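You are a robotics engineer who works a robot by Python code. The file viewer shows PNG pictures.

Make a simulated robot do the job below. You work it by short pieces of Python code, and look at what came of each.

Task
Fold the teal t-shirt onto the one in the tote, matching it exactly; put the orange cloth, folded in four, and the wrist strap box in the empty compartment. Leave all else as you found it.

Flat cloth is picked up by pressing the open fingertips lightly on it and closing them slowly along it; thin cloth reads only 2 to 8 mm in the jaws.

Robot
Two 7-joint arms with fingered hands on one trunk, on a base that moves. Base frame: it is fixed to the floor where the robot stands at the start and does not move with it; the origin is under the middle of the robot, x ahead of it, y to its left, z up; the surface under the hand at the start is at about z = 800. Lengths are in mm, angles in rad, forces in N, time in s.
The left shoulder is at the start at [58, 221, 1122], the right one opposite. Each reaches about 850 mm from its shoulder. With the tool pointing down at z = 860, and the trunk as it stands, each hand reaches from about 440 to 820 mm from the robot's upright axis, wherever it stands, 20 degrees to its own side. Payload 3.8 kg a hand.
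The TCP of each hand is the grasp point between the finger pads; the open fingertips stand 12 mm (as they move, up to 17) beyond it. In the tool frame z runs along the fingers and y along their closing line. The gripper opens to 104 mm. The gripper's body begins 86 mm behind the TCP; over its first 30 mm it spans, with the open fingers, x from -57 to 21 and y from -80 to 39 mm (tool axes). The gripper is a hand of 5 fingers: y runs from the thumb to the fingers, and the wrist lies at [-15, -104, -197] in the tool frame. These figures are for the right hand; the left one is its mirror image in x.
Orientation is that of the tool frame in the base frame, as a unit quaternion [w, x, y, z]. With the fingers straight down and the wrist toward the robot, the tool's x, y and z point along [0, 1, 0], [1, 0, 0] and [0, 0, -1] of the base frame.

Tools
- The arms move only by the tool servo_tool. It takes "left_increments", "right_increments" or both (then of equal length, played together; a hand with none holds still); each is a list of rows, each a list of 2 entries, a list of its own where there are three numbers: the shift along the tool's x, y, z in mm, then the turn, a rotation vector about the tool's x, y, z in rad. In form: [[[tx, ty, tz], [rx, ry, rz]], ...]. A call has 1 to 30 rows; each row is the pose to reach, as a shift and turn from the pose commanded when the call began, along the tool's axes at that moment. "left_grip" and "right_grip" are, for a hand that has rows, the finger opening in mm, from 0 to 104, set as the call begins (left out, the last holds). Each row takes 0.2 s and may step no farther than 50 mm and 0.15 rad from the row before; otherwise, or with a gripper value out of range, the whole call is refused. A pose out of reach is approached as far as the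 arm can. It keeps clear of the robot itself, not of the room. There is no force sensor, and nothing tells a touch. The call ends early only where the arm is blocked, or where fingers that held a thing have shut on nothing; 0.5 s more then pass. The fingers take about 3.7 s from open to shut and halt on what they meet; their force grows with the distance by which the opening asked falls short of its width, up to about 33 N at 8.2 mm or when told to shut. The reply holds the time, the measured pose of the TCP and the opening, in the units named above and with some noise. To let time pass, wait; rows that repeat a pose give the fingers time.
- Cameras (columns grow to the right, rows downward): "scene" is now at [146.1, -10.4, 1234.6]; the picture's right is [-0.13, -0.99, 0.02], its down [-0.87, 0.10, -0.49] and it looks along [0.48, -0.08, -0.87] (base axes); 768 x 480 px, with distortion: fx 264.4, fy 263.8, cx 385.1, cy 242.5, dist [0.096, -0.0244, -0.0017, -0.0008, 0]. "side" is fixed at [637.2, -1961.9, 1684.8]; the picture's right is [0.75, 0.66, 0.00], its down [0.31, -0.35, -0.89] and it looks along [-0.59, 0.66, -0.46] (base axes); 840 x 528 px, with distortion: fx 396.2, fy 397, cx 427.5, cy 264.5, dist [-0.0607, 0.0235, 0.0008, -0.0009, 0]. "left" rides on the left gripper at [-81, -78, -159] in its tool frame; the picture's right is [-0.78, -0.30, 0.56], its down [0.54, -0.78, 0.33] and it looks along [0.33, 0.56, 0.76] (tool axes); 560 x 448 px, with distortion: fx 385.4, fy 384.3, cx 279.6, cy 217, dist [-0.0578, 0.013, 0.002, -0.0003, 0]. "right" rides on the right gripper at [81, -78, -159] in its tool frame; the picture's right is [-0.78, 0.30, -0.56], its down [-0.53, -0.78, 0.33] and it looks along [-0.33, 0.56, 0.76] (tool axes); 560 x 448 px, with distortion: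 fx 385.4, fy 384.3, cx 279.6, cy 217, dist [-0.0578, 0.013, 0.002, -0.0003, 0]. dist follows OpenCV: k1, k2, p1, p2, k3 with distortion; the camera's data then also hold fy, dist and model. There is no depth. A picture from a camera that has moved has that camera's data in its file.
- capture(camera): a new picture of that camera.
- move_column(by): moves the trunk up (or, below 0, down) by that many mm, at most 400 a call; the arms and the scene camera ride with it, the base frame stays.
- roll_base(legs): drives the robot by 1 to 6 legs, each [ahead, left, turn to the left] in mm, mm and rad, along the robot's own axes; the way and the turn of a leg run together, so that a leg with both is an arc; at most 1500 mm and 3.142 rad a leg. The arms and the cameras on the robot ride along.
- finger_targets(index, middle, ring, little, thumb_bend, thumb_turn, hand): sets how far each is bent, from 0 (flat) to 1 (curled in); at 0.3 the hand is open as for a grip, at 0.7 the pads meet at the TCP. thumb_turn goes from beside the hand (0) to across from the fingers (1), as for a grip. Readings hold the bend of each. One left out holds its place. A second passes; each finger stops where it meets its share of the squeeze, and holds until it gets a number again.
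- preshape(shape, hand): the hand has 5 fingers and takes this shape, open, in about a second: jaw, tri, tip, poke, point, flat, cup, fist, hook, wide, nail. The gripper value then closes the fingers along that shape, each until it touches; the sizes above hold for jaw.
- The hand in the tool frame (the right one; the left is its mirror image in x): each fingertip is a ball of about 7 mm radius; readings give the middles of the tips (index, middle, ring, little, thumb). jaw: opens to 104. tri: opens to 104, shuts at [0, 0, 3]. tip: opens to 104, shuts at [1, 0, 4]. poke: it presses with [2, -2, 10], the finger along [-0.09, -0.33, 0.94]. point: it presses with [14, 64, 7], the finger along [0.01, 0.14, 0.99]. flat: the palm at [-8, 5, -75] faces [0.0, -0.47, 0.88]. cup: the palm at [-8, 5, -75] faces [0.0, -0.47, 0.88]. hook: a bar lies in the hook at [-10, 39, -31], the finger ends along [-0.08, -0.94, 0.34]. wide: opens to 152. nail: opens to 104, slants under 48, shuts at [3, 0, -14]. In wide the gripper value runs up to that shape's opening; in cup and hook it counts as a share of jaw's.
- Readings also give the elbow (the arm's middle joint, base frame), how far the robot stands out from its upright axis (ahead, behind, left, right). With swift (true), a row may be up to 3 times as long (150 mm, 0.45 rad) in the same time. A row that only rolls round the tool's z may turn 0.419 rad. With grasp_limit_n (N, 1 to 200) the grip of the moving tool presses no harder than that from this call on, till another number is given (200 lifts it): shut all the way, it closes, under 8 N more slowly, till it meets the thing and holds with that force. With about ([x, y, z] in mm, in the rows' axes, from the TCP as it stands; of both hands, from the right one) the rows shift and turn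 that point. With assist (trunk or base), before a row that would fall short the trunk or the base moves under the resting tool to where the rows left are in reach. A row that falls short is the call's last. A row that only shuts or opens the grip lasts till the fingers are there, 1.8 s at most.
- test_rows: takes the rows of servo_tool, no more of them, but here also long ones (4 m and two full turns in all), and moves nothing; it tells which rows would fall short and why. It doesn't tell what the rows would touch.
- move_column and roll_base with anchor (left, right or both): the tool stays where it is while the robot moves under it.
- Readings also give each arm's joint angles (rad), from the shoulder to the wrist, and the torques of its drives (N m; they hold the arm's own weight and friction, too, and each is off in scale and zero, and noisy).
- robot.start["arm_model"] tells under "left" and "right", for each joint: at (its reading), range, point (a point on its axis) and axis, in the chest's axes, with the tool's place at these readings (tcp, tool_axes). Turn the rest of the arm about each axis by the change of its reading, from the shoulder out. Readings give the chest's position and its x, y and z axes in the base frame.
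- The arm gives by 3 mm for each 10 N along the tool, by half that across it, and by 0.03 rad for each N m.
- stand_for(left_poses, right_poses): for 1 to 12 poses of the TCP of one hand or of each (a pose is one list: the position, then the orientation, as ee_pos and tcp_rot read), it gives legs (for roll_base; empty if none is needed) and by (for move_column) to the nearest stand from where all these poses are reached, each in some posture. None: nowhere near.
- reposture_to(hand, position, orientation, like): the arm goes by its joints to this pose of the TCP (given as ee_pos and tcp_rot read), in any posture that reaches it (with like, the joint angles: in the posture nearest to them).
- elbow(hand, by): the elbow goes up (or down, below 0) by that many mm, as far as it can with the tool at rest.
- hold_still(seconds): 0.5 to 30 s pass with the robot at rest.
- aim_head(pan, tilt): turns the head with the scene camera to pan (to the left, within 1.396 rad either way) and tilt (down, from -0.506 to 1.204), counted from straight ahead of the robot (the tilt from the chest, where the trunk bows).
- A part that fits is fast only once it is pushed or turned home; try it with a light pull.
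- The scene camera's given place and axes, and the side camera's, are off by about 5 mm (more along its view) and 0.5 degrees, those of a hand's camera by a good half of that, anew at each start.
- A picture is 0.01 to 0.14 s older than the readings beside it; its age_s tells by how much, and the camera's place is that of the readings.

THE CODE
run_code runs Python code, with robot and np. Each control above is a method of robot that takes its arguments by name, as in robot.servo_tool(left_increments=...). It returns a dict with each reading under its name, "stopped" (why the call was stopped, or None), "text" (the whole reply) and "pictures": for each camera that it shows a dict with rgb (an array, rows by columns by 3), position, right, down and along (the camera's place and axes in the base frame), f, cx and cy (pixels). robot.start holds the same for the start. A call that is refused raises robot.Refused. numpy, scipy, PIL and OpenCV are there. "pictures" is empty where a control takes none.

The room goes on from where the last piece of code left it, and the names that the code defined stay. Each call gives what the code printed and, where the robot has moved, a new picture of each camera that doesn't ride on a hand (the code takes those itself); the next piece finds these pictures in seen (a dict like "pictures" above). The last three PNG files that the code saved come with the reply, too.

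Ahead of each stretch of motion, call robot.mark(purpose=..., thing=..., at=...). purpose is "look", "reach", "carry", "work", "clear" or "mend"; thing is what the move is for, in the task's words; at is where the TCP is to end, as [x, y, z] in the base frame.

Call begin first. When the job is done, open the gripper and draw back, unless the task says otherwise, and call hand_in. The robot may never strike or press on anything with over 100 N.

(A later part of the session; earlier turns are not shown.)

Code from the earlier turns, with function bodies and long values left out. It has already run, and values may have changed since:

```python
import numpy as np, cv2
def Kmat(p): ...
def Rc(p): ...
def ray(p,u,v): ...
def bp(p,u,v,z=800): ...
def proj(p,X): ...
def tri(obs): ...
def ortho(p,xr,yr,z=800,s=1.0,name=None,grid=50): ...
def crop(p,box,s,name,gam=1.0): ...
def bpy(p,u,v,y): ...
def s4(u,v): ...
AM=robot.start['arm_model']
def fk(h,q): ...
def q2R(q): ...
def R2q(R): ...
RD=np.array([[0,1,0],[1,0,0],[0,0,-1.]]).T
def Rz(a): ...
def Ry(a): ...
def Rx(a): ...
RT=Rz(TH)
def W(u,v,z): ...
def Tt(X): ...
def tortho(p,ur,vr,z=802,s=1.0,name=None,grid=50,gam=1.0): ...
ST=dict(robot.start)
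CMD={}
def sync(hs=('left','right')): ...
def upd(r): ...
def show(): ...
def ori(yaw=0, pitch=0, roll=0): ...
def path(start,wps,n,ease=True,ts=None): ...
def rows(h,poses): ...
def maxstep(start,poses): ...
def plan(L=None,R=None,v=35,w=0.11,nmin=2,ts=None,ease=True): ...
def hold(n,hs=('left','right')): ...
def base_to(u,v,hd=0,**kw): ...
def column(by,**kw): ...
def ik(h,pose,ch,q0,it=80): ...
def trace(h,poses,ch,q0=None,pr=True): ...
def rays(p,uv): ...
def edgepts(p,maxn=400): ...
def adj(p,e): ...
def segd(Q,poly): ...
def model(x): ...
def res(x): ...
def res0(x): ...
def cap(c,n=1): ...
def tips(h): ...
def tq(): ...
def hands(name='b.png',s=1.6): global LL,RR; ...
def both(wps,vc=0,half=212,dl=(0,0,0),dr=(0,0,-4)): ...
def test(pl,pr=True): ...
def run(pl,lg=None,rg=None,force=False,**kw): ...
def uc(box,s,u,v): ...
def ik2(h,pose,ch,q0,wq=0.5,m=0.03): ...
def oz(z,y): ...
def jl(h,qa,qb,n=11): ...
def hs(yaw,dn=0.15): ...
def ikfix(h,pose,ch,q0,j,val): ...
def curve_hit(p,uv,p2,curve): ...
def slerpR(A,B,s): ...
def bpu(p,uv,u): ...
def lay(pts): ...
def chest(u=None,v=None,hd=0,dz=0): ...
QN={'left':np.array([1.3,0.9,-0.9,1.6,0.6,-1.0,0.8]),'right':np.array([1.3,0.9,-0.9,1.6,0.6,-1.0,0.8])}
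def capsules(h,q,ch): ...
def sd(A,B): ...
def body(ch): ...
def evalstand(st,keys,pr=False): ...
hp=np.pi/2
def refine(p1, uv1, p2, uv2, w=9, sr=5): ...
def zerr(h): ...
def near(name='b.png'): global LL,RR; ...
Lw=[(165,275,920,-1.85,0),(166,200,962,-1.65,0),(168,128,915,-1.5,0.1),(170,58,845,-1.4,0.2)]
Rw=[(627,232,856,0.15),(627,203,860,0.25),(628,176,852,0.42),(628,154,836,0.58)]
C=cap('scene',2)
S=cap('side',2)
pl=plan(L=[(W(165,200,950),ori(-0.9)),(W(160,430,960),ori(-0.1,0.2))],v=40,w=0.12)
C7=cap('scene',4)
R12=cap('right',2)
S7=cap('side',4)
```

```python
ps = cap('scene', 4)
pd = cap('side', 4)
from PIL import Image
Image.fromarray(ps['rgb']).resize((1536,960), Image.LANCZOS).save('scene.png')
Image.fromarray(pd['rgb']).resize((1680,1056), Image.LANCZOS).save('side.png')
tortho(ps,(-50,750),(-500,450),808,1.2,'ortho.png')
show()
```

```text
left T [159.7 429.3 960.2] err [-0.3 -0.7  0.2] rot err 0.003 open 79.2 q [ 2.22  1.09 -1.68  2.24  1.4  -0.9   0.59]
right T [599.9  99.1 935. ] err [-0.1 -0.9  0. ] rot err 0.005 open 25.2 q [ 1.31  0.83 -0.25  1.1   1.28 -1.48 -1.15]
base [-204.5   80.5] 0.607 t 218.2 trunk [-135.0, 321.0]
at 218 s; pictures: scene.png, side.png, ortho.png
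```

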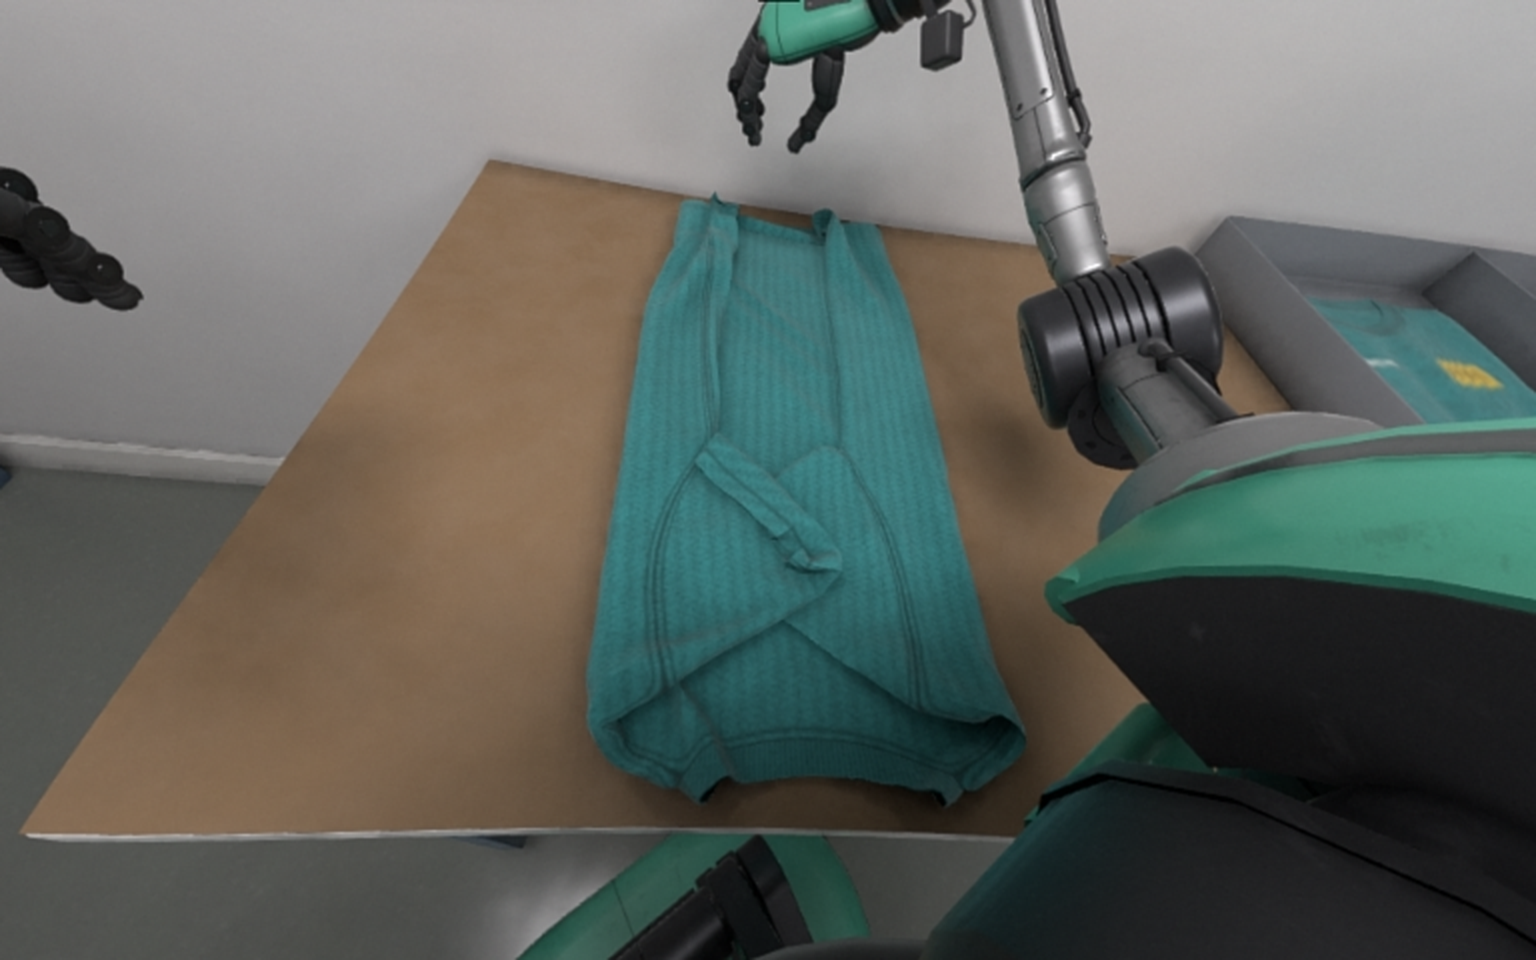

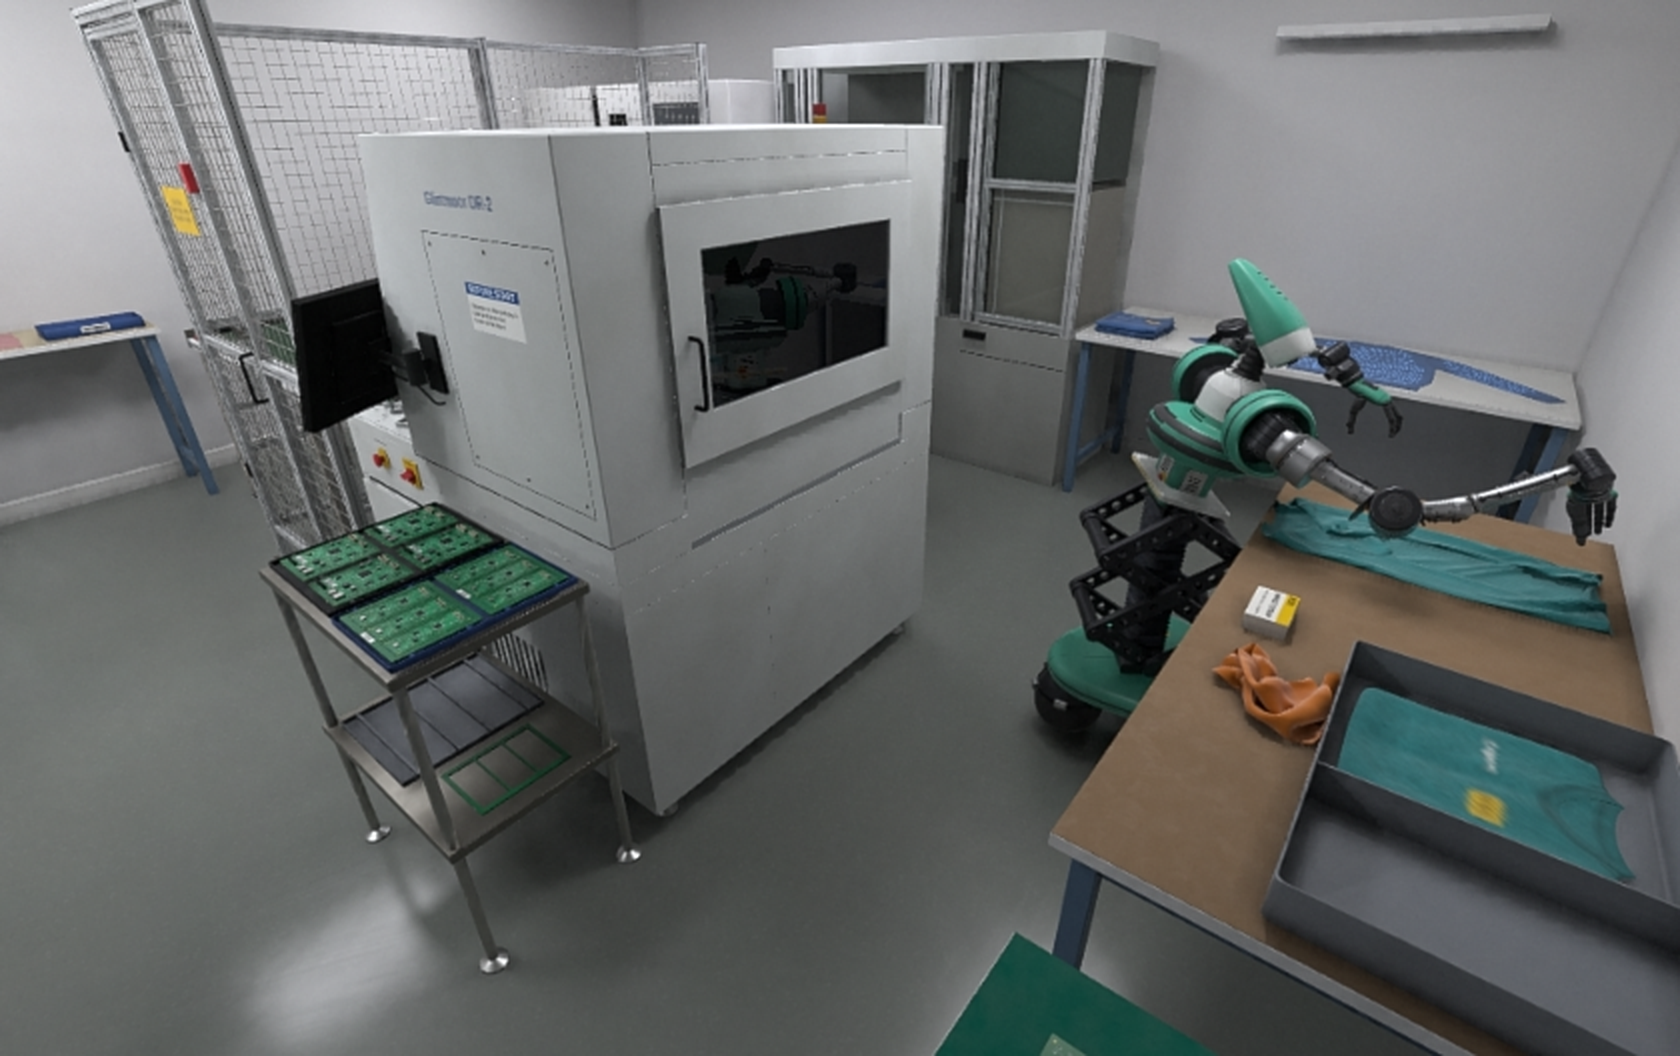

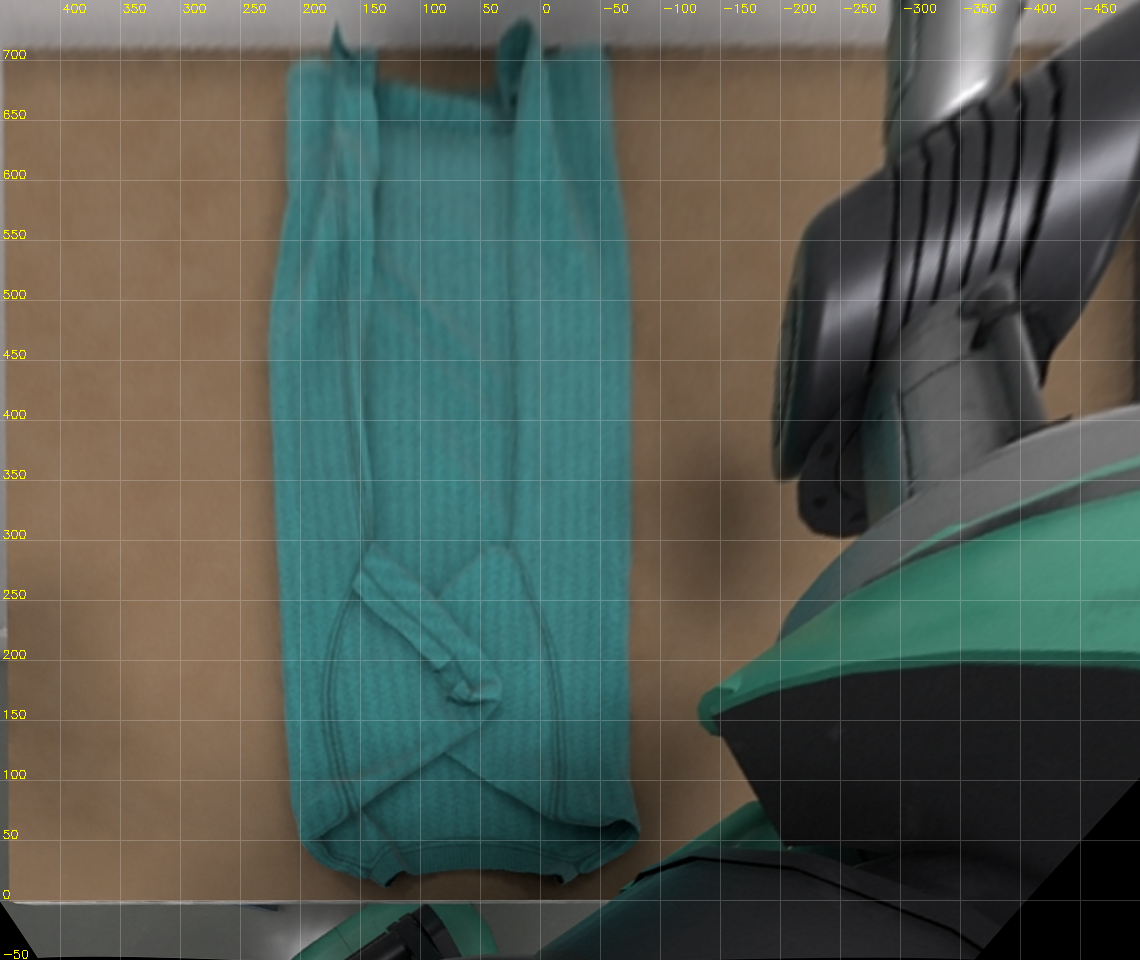

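```python
pr_=cap('right',3); pl_=cap('left',3)
Image.fromarray(np.hstack([pl_['rgb'],pr_['rgb']])).resize((1792,717),Image.BICUBIC).save('a.png')
tortho(pr_,(500,740),(-120,280),812,3,'b.png')
crop(ps,(320,80,460,170),10,'c.png')
print(QN)
print(AM['right']['range'],AM['left']['range'])
print(ST['text'])
```

```text
{'left': array([ 1.3,  0.9, -0.9,  1.6,  0.6, -1. ,  0.8]), 'right': array([ 1.3,  0.9, -0.9,  1.6,  0.6, -1. ,  0.8])}
[[-1.15192, 2.96706], [-0.40143, 2.56563], [-2.56563, 2.56563], [0.03491, 2.51327], [-2.86234, 2.86234], [-2.00713, 2.00713], [-3.00197, 3.00197]] [[-1.15192, 2.96706], [-0.40143, 2.56563], [-2.56563, 2.56563], [0.03491, 2.51327], [-2.86234, 2.86234], [-2.00713, 2.00713], [-3.00197, 3.00197]]
t: 218.2
left_ee_pos: [380.5, 385.8, 960.2]
left_tcp_rot: [0.065, 0.715, 0.692, 0.076]
left_opening: 79.2
left_shape: jaw
left_bend: [0.39, 0.39, 0.4, 0.42, 0.4, 0.99]
left_fingertips: [[-6.5, 47.4, 3.6], [12.2, 46.7, 3.5], [26.8, 46.4, 1.3], [43.0, 44.9, -13.7], [-0.2, -47.8, 2.8]]
left_joint angles: [2.22, 1.087, -1.681, 2.241, 1.403, -0.904, 0.59]
left_joint torques: [11.48, -1.53, 7.9, -1.93, -0.39, 0.75, -0.05]
left_elbow: [-63.0, 529.1, 1102.8]
right_ee_pos: [841.2, 84.9, 935.0]
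right_tcp_rot: [0.17, -0.023, 0.984, 0.055]
right_opening: 25.2
right_shape: jaw
right_bend: [0.6, 0.6, 0.6, 0.6, 0.61, 1.0]
right_fingertips: [[5.3, 19.6, 4.1], [-10.4, 19.8, 3.5], [-27.6, 20.0, -1.2], [-42.9, 23.6, -11.9], [-0.2, -21.5, 3.3]]
right_joint angles: [1.306, 0.827, -0.248, 1.101, 1.279, -1.484, -1.154]
right_joint torques: [22.62, 7.9, 4.52, 2.62, 0.76, 0.63, -0.01]
right_elbow: [523.1, -151.8, 967.1]
left joints allow a turn about the tool's z of: [3.316, -2.443]
trunk travel left (down, up): [-135.0, 321.0]
robot x, y, heading: [39.7, 14.0, 0.672]
stands out: [720.0, 360.0, 530.0, 570.0]
chest position: [77.2, 45.3, 1055.9]
chest axes: [[0.757, 0.5975, -0.2645], [-0.6195, 0.785, 0.0], [0.2076, 0.1639, 0.9644]]
head pan, tilt: [-0.618, 0.719]
at 218 s; pictures: a.png, b.png, c.png
```

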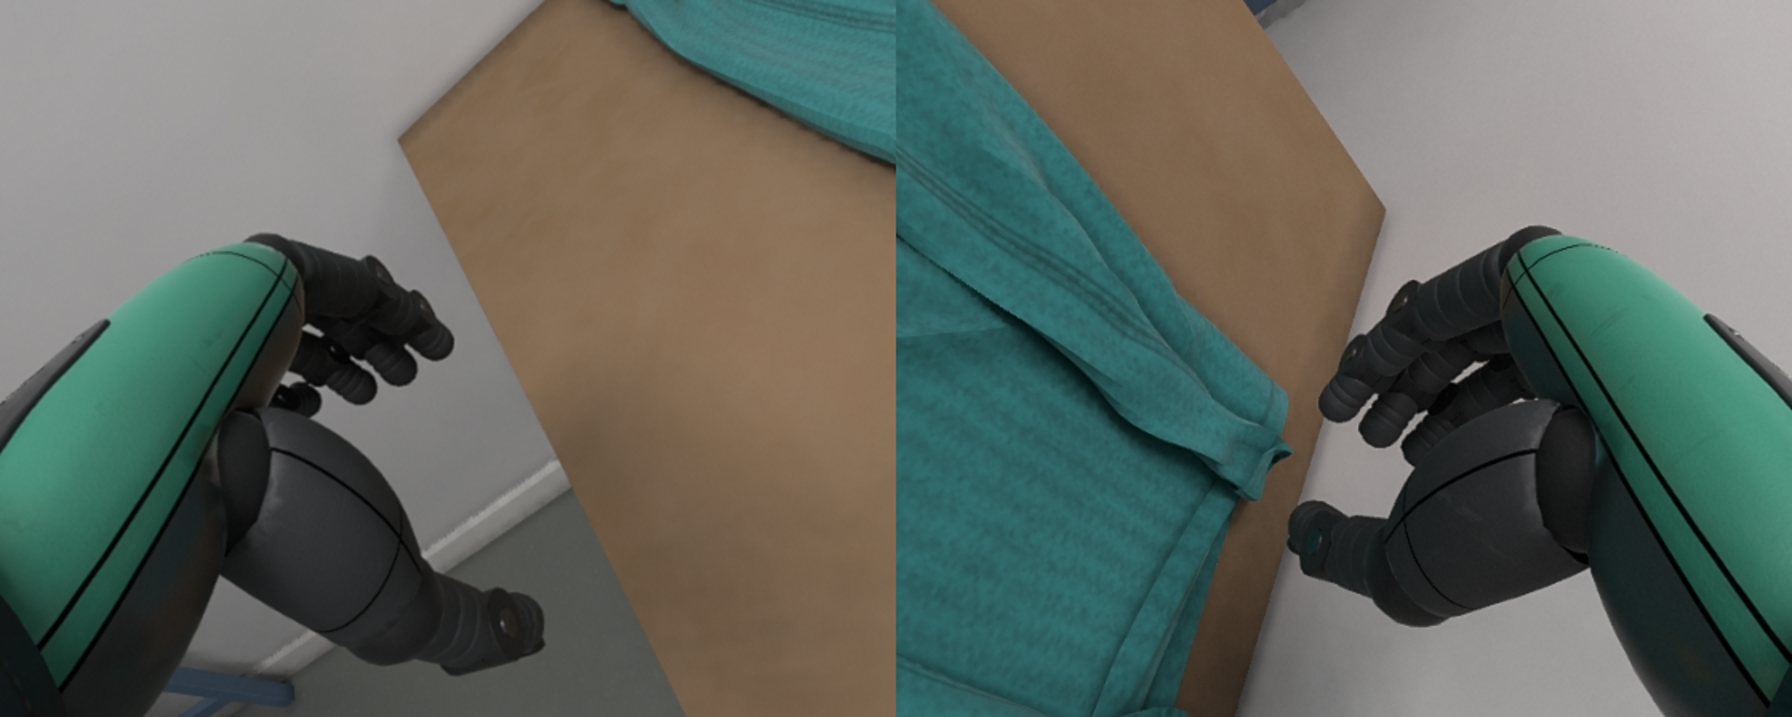

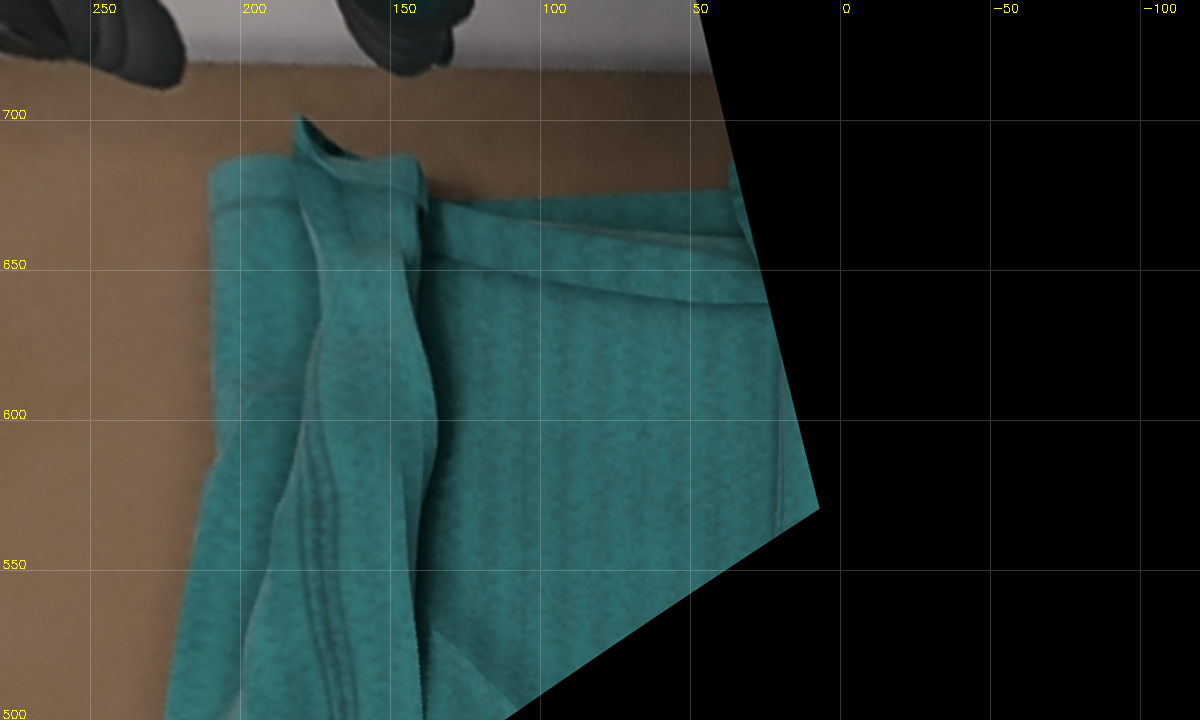

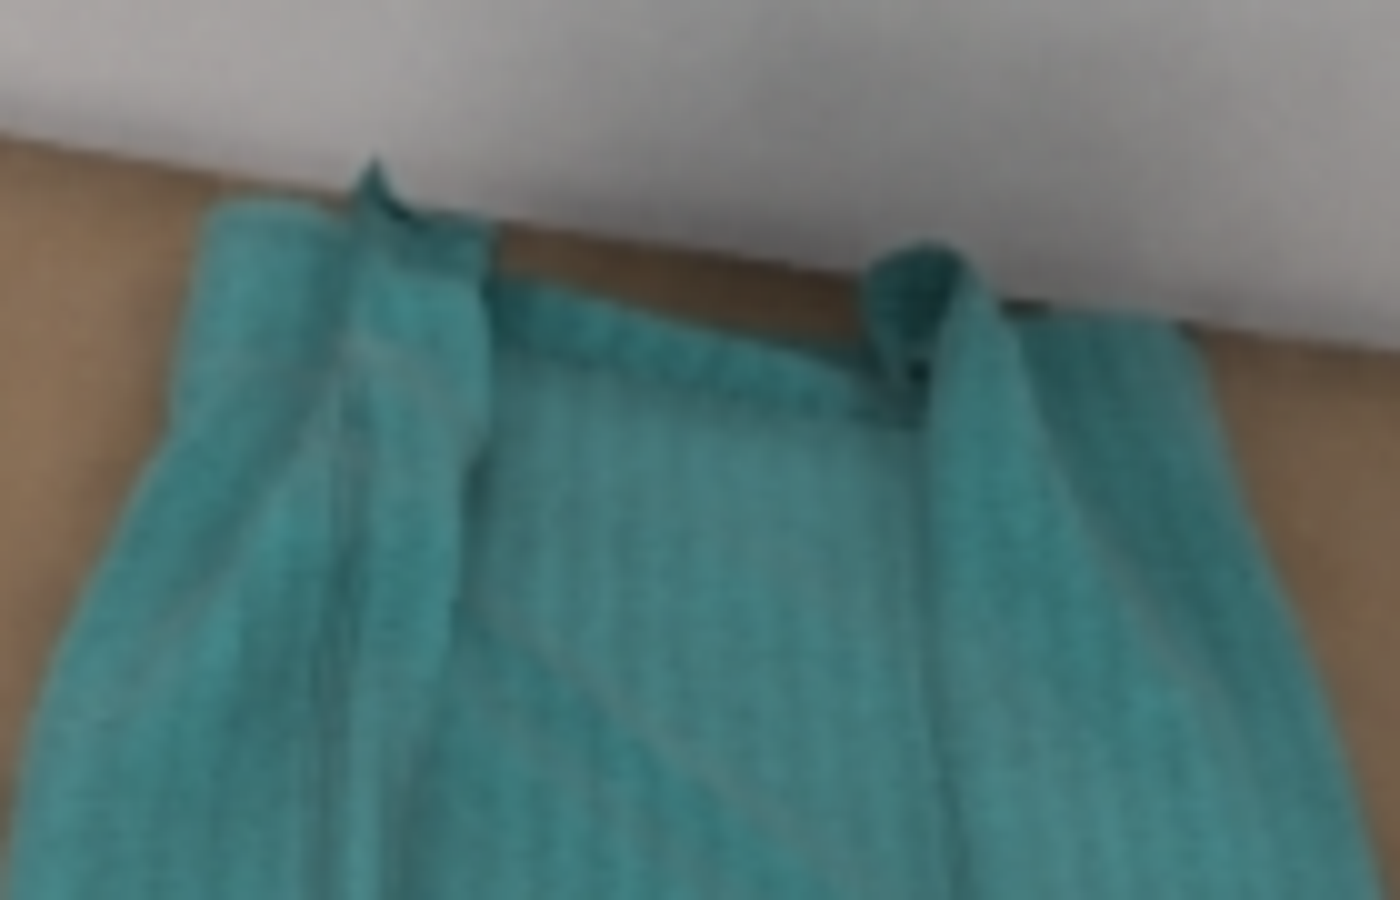

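```python
def ori2(yaw,pitch,roll=0):
    # pitch about the hand's own x first, then roll about u, then yaw about the vertical
    return RT@Rz(yaw)@Rx(roll)@Ry(-pitch)@RD
hd=0.607
def rel(x,y,z): 
    c,s=np.cos(hd),np.sin(hd); return W(-204.5+c*x-s*y,80.5+s*x+c*y,z)
for sep in (218,230):
  for ty,ro,p in [(0,0,0),(0.1,0,0),(0.2,0,0),(0.3,0,0),(0.4,0,0),(0.2,0.1,0),(0.1,0.15,0),(0.1,0,1.0),(0.2,0,1.0)]:
    Lp=(rel(680,sep/2,930),Rz(hd)@ori2(-ty,p,-ro)); Rp=(rel(680,-sep/2,930),Rz(hd)@ori2(ty,p,ro))
    pl=plan(L=[Lp],R=[Rp])
    n=len(pl['left']); idx=np.unique(np.linspace(0,n-1,min(n,12)).round().astype(int))
    r=robot.test_rows(**{h+'_increments':rows(h,[pl[h][i] for i in idx]) for h in pl})
    print(sep,ty,ro,p,r['text'][:260].replace('\n',' | '))
```

```text
218 0 0 0 every row is in reach | left fingertips at the last pose, as now bent (base frame): [[544.0, 547.0, 926.0], [534.0, 560.0, 926.0], [524.0, 572.0, 929.0], [513.0, 583.0, 943.0], [466.0, 492.0, 927.0]] | right fingertips at the last pose, as now bent (base frame): [
218 0.1 0 0 every row is in reach | left fingertips at the last pose, as now bent (base frame): [[547.0, 542.0, 926.0], [537.0, 557.0, 926.0], [529.0, 570.0, 929.0], [519.0, 582.0, 943.0], [463.0, 496.0, 927.0]] | right fingertips at the last pose, as now bent (base frame): [
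218 0.2 0 0 every row is in reach | left fingertips at the last pose, as now bent (base frame): [[548.0, 538.0, 926.0], [541.0, 553.0, 926.0], [533.0, 567.0, 929.0], [525.0, 580.0, 943.0], [461.0, 500.0, 927.0]] | right fingertips at the last pose, as now bent (base frame): [
218 0.3 0 0 every row is in reach | left fingertips at the last pose, as now bent (base frame): [[550.0, 533.0, 926.0], [544.0, 549.0, 926.0], [538.0, 564.0, 929.0], [530.0, 577.0, 943.0], [459.0, 505.0, 927.0]] | right fingertips at the last pose, as now bent (base frame): [
218 0.4 0 0 every row is in reach | left fingertips at the last pose, as now bent (base frame): [[551.0, 529.0, 926.0], [546.0, 545.0, 926.0], [542.0, 561.0, 929.0], [536.0, 575.0, 943.0], [458.0, 509.0, 927.0]] | right fingertips at the last pose, as now bent (base frame): [
218 0.2 0.1 0 every row is in reach | left fingertips at the last pose, as now bent (base frame): [[549.0, 538.0, 927.0], [541.0, 553.0, 925.0], [533.0, 567.0, 927.0], [524.0, 581.0, 939.0], [461.0, 500.0, 927.0]] | right fingertips at the last pose, as now bent (base frame): [
218 0.1 0.15 0 every row is in reach | left fingertips at the last pose, as now bent (base frame): [[547.0, 542.0, 927.0], [538.0, 556.0, 925.0], [529.0, 570.0, 925.0], [518.0, 583.0, 937.0], [464.0, 496.0, 927.0]] | right fingertips at the last pose, as now bent (base frame): [
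218 0.1 0 1.0 every row is in reach | left fingertips at the last pose, as now bent (base frame): [[531.0, 532.0, 968.0], [522.0, 547.0, 968.0], [511.0, 559.0, 969.0], [492.0, 564.0, 975.0], [484.0, 509.0, 888.0]] | right fingertips at the last pose, as now bent (base frame): [
218 0.2 0 1.0 every row is in reach | left fingertips at the last pose, as now bent (base frame): [[532.0, 530.0, 968.0], [524.0, 545.0, 968.0], [515.0, 558.0, 969.0], [497.0, 565.0, 975.0], [483.0, 511.0, 888.0]] | right fingertips at the last pose, as now bent (base frame): [
230 0 0 0 every row is in reach | left fingertips at the last pose, as now bent (base frame): [[540.0, 551.0, 926.0], [530.0, 564.0, 926.0], [520.0, 577.0, 929.0], [509.0, 587.0, 943.0], [462.0, 497.0, 927.0]] | right fingertips at the last pose, as now bent (base frame): [
230 0.1 0 0 every row is in reach | left fingertips at the last pose, as now bent (base frame): [[543.0, 547.0, 926.0], [534.0, 561.0, 926.0], [525.0, 575.0, 929.0], [515.0, 586.0, 943.0], [460.0, 501.0, 927.0]] | right fingertips at the last pose, as now bent (base frame): [
230 0.2 0 0 every row is in reach | left fingertips at the last pose, as now bent (base frame): [[545.0, 543.0, 926.0], [537.0, 558.0, 926.0], [530.0, 572.0, 929.0], [521.0, 584.0, 943.0], [457.0, 505.0, 927.0]] | right fingertips at the last pose, as now bent (base frame): [
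230 0.3 0 0 every row is in reach | left fingertips at the last pose, as now bent (base frame): [[546.0, 538.0, 926.0], [540.0, 554.0, 926.0], [534.0, 569.0, 929.0], [527.0, 582.0, 943.0], [455.0, 509.0, 927.0]] | right fingertips at the last pose, as now bent (base frame): [
230 0.4 0 0 every row is in reach | left fingertips at the last pose, as now bent (base frame): [[547.0, 533.0, 926.0], [542.0, 550.0, 926.0], [538.0, 565.0, 929.0], [532.0, 579.0, 943.0], [454.0, 514.0, 927.0]] | right fingertips at the last pose, as now bent (base frame): [
230 0.2 0.1 0 every row is in reach | left fingertips at the last pose, as now bent (base frame): [[545.0, 542.0, 927.0], [537.0, 557.0, 925.0], [530.0, 572.0, 927.0], [520.0, 585.0, 939.0], [457.0, 505.0, 927.0]] | right fingertips at the last pose, as now bent (base frame): [
230 0.1 0.15 0 every row is in reach | left fingertips at the last pose, as now bent (base frame): [[543.0, 547.0, 927.0], [534.0, 561.0, 925.0], [525.0, 574.0, 925.0], [514.0, 588.0, 937.0], [460.0, 500.0, 927.0]] | right fingertips at the last pose, as now bent (base frame): [
230 0.1 0 1.0 every row is in reach | left fingertips at the last pose, as now bent (base frame): [[527.0, 537.0, 968.0], [518.0, 551.0, 968.0], [507.0, 563.0, 969.0], [488.0, 569.0, 975.0], [480.0, 514.0, 888.0]] | right fingertips at the last pose, as now bent (base frame): [
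230 0.2 0 1.0 every row is in reach | left fingertips at the last pose, as now bent (base frame): [[528.0, 534.0, 968.0], [521.0, 549.0, 968.0], [511.0, 563.0, 969.0], [493.0, 570.0, 975.0], [479.0, 516.0, 888.0]] | right fingertips at the last pose, as now bent (base frame): [
at 218 s; pictures: scene, side
```

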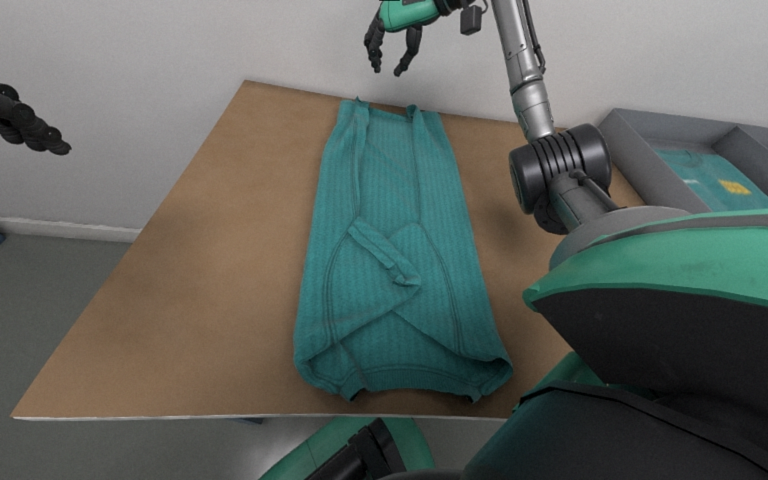

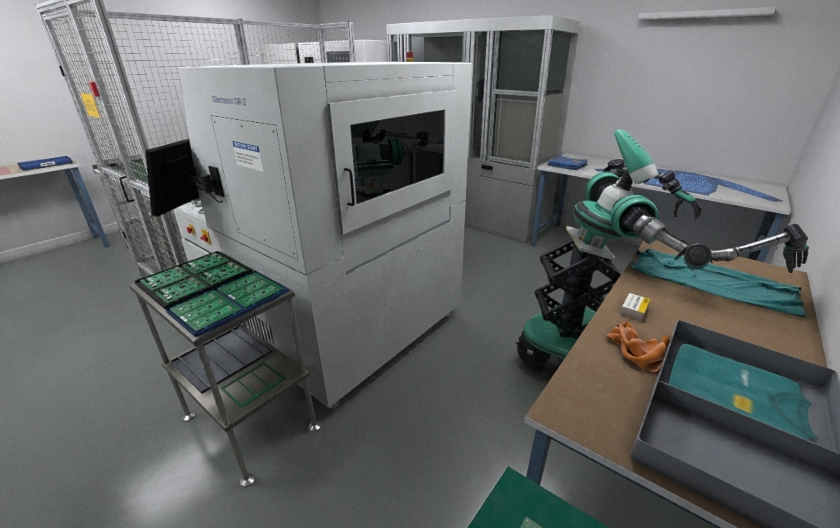

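```python
def pair(u,vc,a,z,p,ty=0.25,ro=0):
    return {'left':(W(u,vc+a,z),ori2(-ty,p,-ro)),'right':(W(u,vc-a,z),ori2(ty,p,ro))}
print('hem pinch')
for dz in(-70,-110,-150):
  for p in (0,0.1):
    print(dz,p,round(evalstand((-205,76,0,dz),[pair(655,76,109,815,p)],True)))
print('tote lay')
for dz in(0,-70,-150):
  for p in (0,-0.2,-0.35):
    print(dz,p,round(evalstand((-205,-683,0,dz),[pair(585,-683,113,845,p)],True)))
print('edge clamp')
for ub in(-480,-550,-620):
  for dz in(0,-70,-150):
    print(ub,dz,round(evalstand((ub,65,0,dz),[pair(60,65,113,830,0.8,0.2),pair(-15,65,113,810,1.0,0.2)],True)))
```

```text
hem pinch
[('left', [1.72, -0.03, -0.83, 0.19, 0.85, -0.79, -0.07], 40, 187, 164), ('right', [1.72, -0.04, -0.81, 0.19, 0.83, -0.8, -0.07], 40, 187, 164)] 56
-70 0 -40
[('left', [1.71, -0.03, -0.81, 0.19, 0.85, -0.73, -0.09], 28, 189, 161), ('right', [1.71, -0.03, -0.8, 0.19, 0.84, -0.73, -0.09], 28, 189, 161)] 60
-70 0.1 -28
[('left', [1.87, -0.04, -0.8, 0.19, 0.84, -0.92, -0.08], 27, 166, 140), ('right', [1.87, -0.04, -0.79, 0.19, 0.83, -0.92, -0.08], 27, 166, 140)] 54
-110 0 -27
[('left', [1.86, -0.03, -0.78, 0.2, 0.84, -0.86, -0.09], 14, 169, 136), ('right', [1.86, -0.03, -0.78, 0.2, 0.84, -0.86, -0.09], 14, 169, 137)] 59
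-110 0.1 -14
[('left', [2.02, -0.04, -0.77, 0.2, 0.83, -1.03, -0.07], 17, 146, 116), ('right', [2.02, -0.04, -0.77, 0.2, 0.83, -1.03, -0.07], 17, 146, 116)] 53
-150 0 -17
[('left', [2.0, -0.03, -0.77, 0.22, 0.84, -0.98, -0.08], 3, 151, 111), ('right', [2.0, -0.03, -0.77, 0.22, 0.84, -0.98, -0.08], 3, 151, 111)] 58
-150 0.1 -3
tote lay
[('left', [1.53, -0.03, -0.81, 0.2, 0.84, -0.81, -0.09], 15, 183, 227), ('right', [1.53, -0.03, -0.81, 0.2, 0.83, -0.81, -0.09], 15, 183, 227)] 60
0 0 -15
[('left', [1.56, -0.04, -0.84, 0.19, 0.83, -0.93, -0.06], 41, 183, 234), ('right', [1.56, -0.04, -0.83, 0.19, 0.82, -0.93, -0.06], 41, 183, 234)] 51
0 -0.2 -41
[('left', [1.57, -0.04, -0.88, 0.19, 0.85, -1.01, -0.04], 62, 182, 237), ('right', [1.57, -0.05, -0.86, 0.19, 0.83, -1.02, -0.04], 62, 182, 237)] 45
0 -0.35 -62
[('left', [1.66, 0.16, -0.9, 0.64, 0.87, -1.12, 0.11], 0, 210, 143), ('right', [1.65, 0.16, -0.9, 0.64, 0.87, -1.12, 0.11], 0, 211, 142)] 58
-70 0 58
[('left', [1.81, -0.05, -0.8, 0.2, 0.83, -1.15, -0.06], 18, 173, 190), ('right', [1.81, -0.05, -0.8, 0.2, 0.82, -1.15, -0.06], 18, 173, 190)] 46
-70 -0.2 -18
[('left', [1.82, -0.05, -0.83, 0.19, 0.83, -1.23, -0.05], 39, 170, 193), ('right', [1.82, -0.05, -0.82, 0.19, 0.82, -1.23, -0.05], 39, 170, 193)] 40
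-70 -0.35 -39
[('left', [1.86, 0.27, -0.89, 0.92, 0.9, -1.36, 0.23], 0, 225, 69), ('right', [1.86, 0.27, -0.89, 0.92, 0.9, -1.36, 0.23], 0, 225, 69)] 58
-150 0 58
[('left', [2.09, -0.04, -0.78, 0.23, 0.83, -1.38, -0.04], 2, 137, 137), ('right', [2.09, -0.04, -0.78, 0.23, 0.83, -1.38, -0.04], 2, 137, 137)] 42
-150 -0.2 -23
[('left', [2.11, -0.06, -0.79, 0.19, 0.84, -1.44, -0.04], 24, 130, 142), ('right', [2.11, -0.06, -0.79, 0.19, 0.83, -1.44, -0.04], 24, 130, 142)] 36
-150 -0.35 -24
edge clamp
[('left', [0.63, 0.94, -1.12, 2.1, -0.71, -0.85, 1.63], 0, 199, 100), ('right', [0.63, 0.94, -1.12, 2.1, -0.71, -0.85, 1.63], 0, 199, 100)] 84
[('left', [0.6, 1.01, -1.41, 2.13, -1.24, -1.11, 1.99], 0, 186, 105), ('right', [0.6, 1.01, -1.41, 2.13, -1.24, -1.11, 1.99], 0, 186, 105)] 87
-480 0 77
[('left', [0.75, 1.05, -0.99, 2.38, -0.46, -0.97, 1.43], 0, 153, 40), ('right', [0.75, 1.05, -0.99, 2.38, -0.46, -0.97, 1.43], 0, 153, 40)] 84
[('left', [0.64, 1.15, -1.26, 2.45, -1.1, -1.12, 1.78], 0, 118, 49), ('right', [0.64, 1.15, -1.26, 2.45, -1.1, -1.12, 1.78], 0, 118, 49)] 87
-480 -70 13
[('left', [0.8, 0.84, -0.59, 2.48, -0.06, -1.09, 0.95], 37, 137, -97), ('right', [0.95, 0.96, -0.74, 2.48, -0.06, -1.1, 1.11], 37, 137, -61)] 72
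[('left', [0.5, 1.02, -0.99, 2.48, -1.34, -1.08, 1.74], 64, 105, -86), ('right', [0.88, 1.1, -1.37, 2.48, -1.27, -1.26, 1.79], 64, 105, -53)] 52
-480 -150 -64
[('left', [0.6, 0.75, -0.9, 1.87, -0.6, -0.66, 1.44], 0, 223, 66), ('right', [0.6, 0.75, -0.9, 1.87, -0.61, -0.65, 1.44], 0, 223, 66)] 84
[('left', [0.6, 0.9, -1.23, 1.96, -1.18, -0.92, 1.99], 0, 214, 86), ('right', [0.6, 0.9, -1.23, 1.96, -1.18, -0.92, 1.99], 0, 214, 86)] 87
-550 0 66
[('left', [0.79, 0.88, -0.87, 2.14, -0.34, -0.83, 1.27], 0, 203, 13), ('right', [0.78, 0.88, -0.87, 2.14, -0.34, -0.83, 1.27], 0, 203, 13)] 84
[('left', [0.64, 1.02, -1.07, 2.28, -0.96, -0.94, 1.74], 0, 170, 24), ('right', [0.64, 1.02, -1.07, 2.28, -0.96, -0.94, 1.74], 0, 171, 24)] 87
-550 -70 13
[('left', [1.06, 0.96, -0.8, 2.37, -0.04, -1.03, 1.14], 0, 162, -48), ('right', [1.06, 0.96, -0.8, 2.37, -0.04, -1.03, 1.14], 0, 162, -48)] 84
[('left', [0.61, 0.99, -0.76, 2.48, -0.79, -0.92, 1.47], 24, 127, -83), ('right', [0.8, 1.08, -0.95, 2.48, -0.79, -1.0, 1.57], 23, 127, -55)] 80
-550 -150 -48
[('left', [0.6, 0.49, -0.68, 1.59, -0.46, -0.45, 1.11], 0, 216, 35), ('right', [0.6, 0.49, -0.67, 1.59, -0.46, -0.45, 1.11], 0, 216, 35)] 84
[('left', [0.61, 0.75, -1.06, 1.74, -1.18, -0.73, 1.99], 0, 231, 64), ('right', [0.61, 0.75, -1.06, 1.74, -1.18, -0.73, 1.99], 0, 231, 64)] 87
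-620 0 35
[('left', [0.88, 0.71, -0.82, 1.88, -0.24, -0.7, 1.14], 0, 231, -1), ('right', [0.88, 0.71, -0.82, 1.88, -0.24, -0.7, 1.14], 0, 231, -1)] 84
[('left', [0.63, 0.84, -0.88, 2.07, -0.88, -0.74, 1.63], 0, 209, -9), ('right', [0.63, 0.84, -0.88, 2.07, -0.88, -0.74, 1.63], 0, 209, -10)] 87
-620 -70 -10
[('left', [1.16, 0.83, -0.81, 2.12, 0.02, -0.92, 1.04], 0, 207, -57), ('right', [1.16, 0.83, -0.81, 2.12, 0.02, -0.92, 1.04], 0, 207, -57)] 84
[('left', [0.82, 0.95, -0.77, 2.36, -0.52, -0.88, 1.36], 0, 169, -78), ('right', [0.81, 0.95, -0.77, 2.36, -0.52, -0.88, 1.36], 0, 169, -79)] 87
-620 -150 -79
at 218 s; pictures: none, as the robot has not moved
```

```python
import cv2
def overlay(p,box,s,pts,name,gam=0.6):
    a=(255*(p['rgb']/255.)**gam).astype(np.uint8)
    im=np.array(Image.fromarray(a).crop(box).resize((int((box[2]-box[0])*s),int((box[3]-box[1])*s)),Image.BICUBIC))
    for X,lab,col in pts:
        q=np.array(proj(p,X)).ravel()[:2]; x=int((q[0]-box[0]+0.5)*s); y=int((q[1]-box[1]+0.5)*s)
        cv2.circle(im,(x,y),3,col,-1)
        if lab: cv2.putText(im,lab,(x+4,y-3),cv2.FONT_HERSHEY_SIMPLEX,0.4,col,1)
    Image.fromarray(im).save(name)
pts=[]
for z in (500,600,700,800,900):
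    for x in (0,100,150,200):
        pts.append((rel(x,0,z),'%d,%d'%(x,z),(255,255,0)))
overlay(pd,(500,160,700,380),5,pts,'a.png')
overlay(ps,(230,380,530,480),5,pts,'b.png')
```

```text
at 218 s; pictures: a.png, b.png
```

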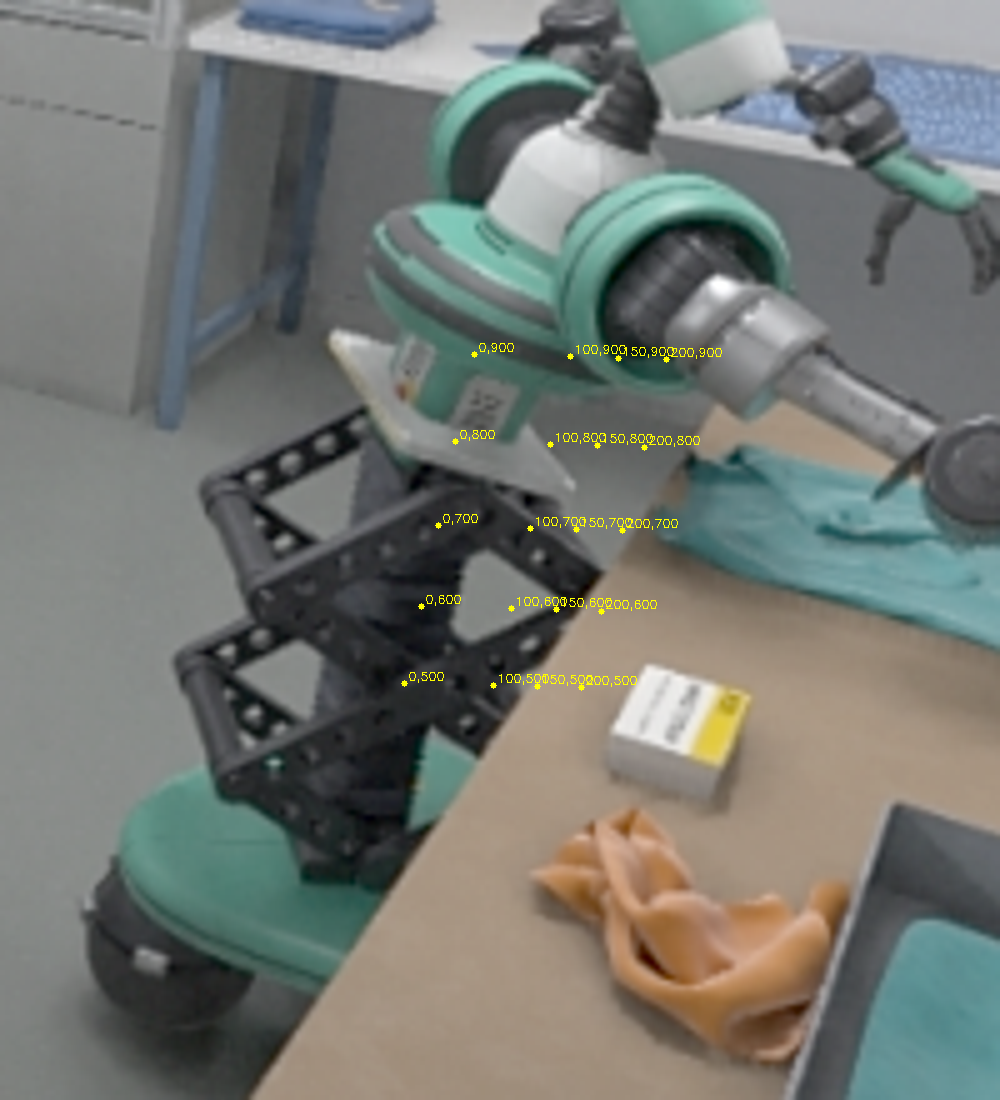

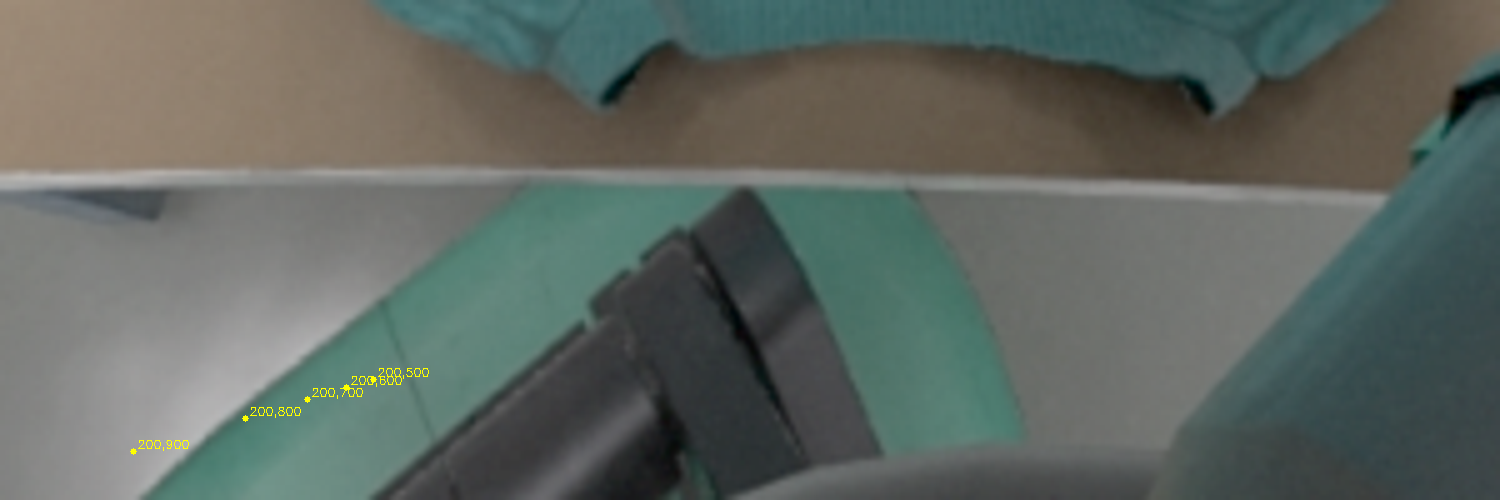

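```python
robot.mark(purpose='reach',thing='teal t-shirt',at=W(380,76,817).round().tolist())
r=base_to(-228,74,0.0)
r=robot.aim_head(pan=0.0,tilt=0.8); upd(r)
show(); print(Tt(np.array(ST['left_elbow'])).round(),Tt(np.array(ST['right_elbow'])).round())
ps=cap('scene',3)
tortho(ps,(-50,750),(-400,450),808,1.2,'ortho.png')
```

```text
left T [267.8 158.  960.4] err [-0.2  0.   0.1] rot err 0.0 open 79.2 q [ 2.22  1.09 -1.68  2.24  1.4  -0.9   0.59]
right T [ 445.8 -362.8  934.7] err [ 0.3  0.2 -0.1] rot err 0.004 open 25.2 q [ 1.31  0.83 -0.25  1.1   1.28 -1.48 -1.15]
base [-227.4   78.2] 0.002 t 221.7 trunk [-136.0, 320.0]
[   6.  544. 1103.] [  49. -353.  967.]
at 222 s; pictures: scene, side, ortho.png
```

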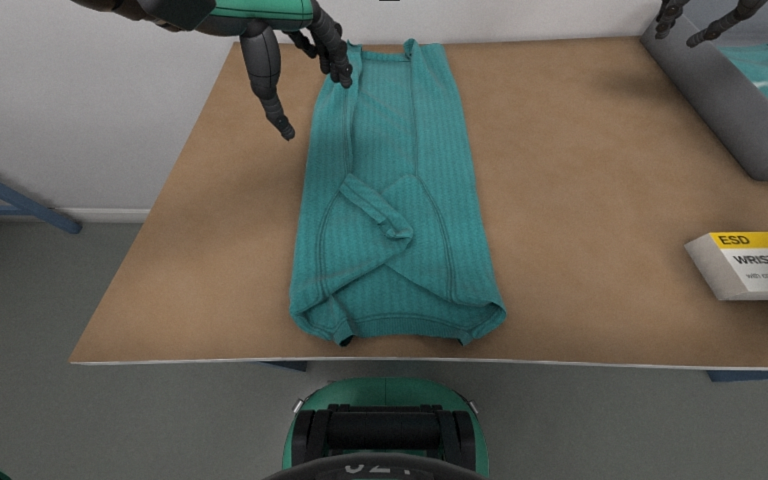

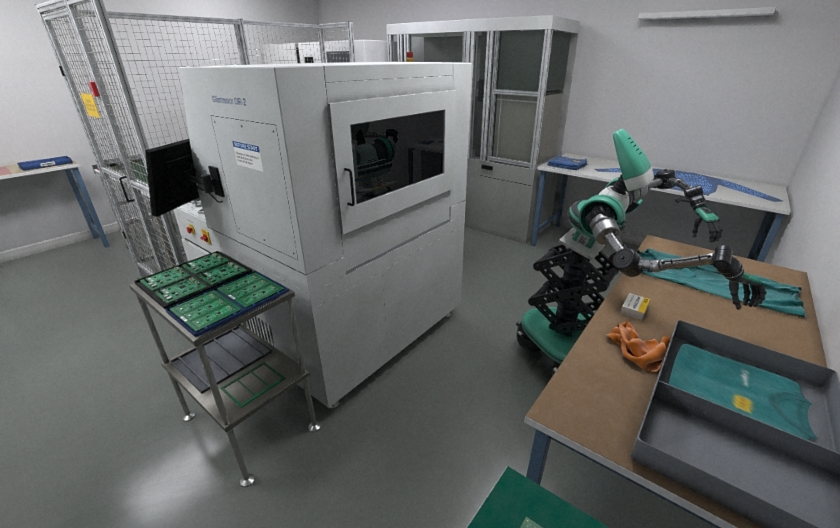

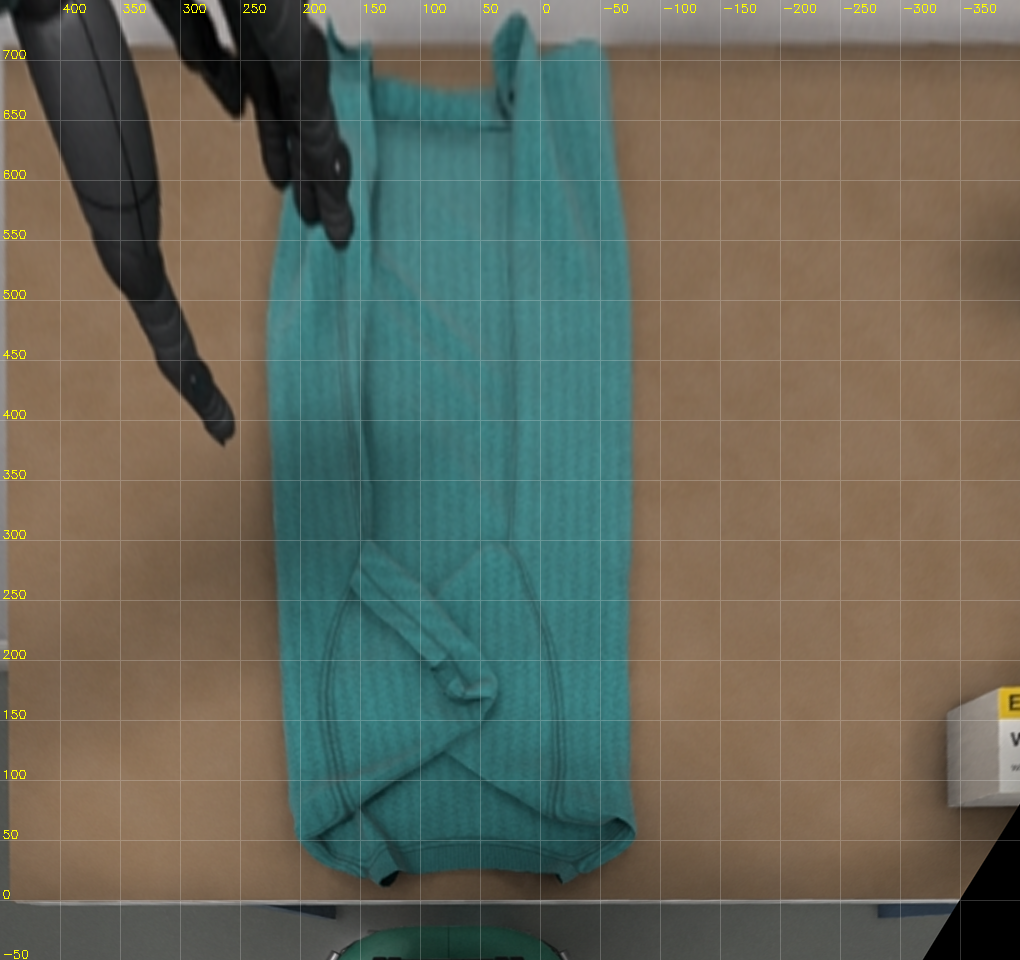

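```python
Rl=ori2(-0.25,0); Rr=ori2(0.25,0)
pl=plan(L=[(W(370,180,880),Rl),(W(395,183,832),Rl)],R=[(W(420,-120,900),slerpR(CMD['right'][1],Rr,0.75)),(W(395,-29,832),Rr)],v=40)
print(len(pl['left']))
run(pl,lg=50,rg=50); show(); print(Tt(np.array(ST['left_elbow'])).round(),Tt(np.array(ST['right_elbow'])).round())
print(tips('left'),tips('right'))
hands('b.png')
```

```text
13
left T [395.1 182.4 832.8] err [ 0.1 -0.6  0.8] rot err 0.004 open 49.6 q [ 2.02  0.73 -1.84  1.74  1.17 -0.96  0.93]
right T [394.2 -29.9 832.4] err [-0.8 -0.9  0.4] rot err 0.007 open 48.5 q [ 1.06  0.44 -0.6   1.75  0.58 -1.54  0.43]
base [-227.4   78.2] 0.002 t 225.4 trunk [-136.0, 320.0]
[  90.  473. 1081.] [  71. -253.  875.]
[[425.1 169.2 828.9]
 [428.7 184.9 828. ]
 [432.8 200.3 833. ]
 [438.5 215.2 845.2]
 [363.2 191.2 829.7]] [[424.5 -15.8 828.4]
 [428.3 -32.1 828.5]
 [432.2 -48.5 831.8]
 [438.3 -62.2 844.8]
 [362.1 -37.5 830.2]]
at 225 s; pictures: scene, side, b.png
```

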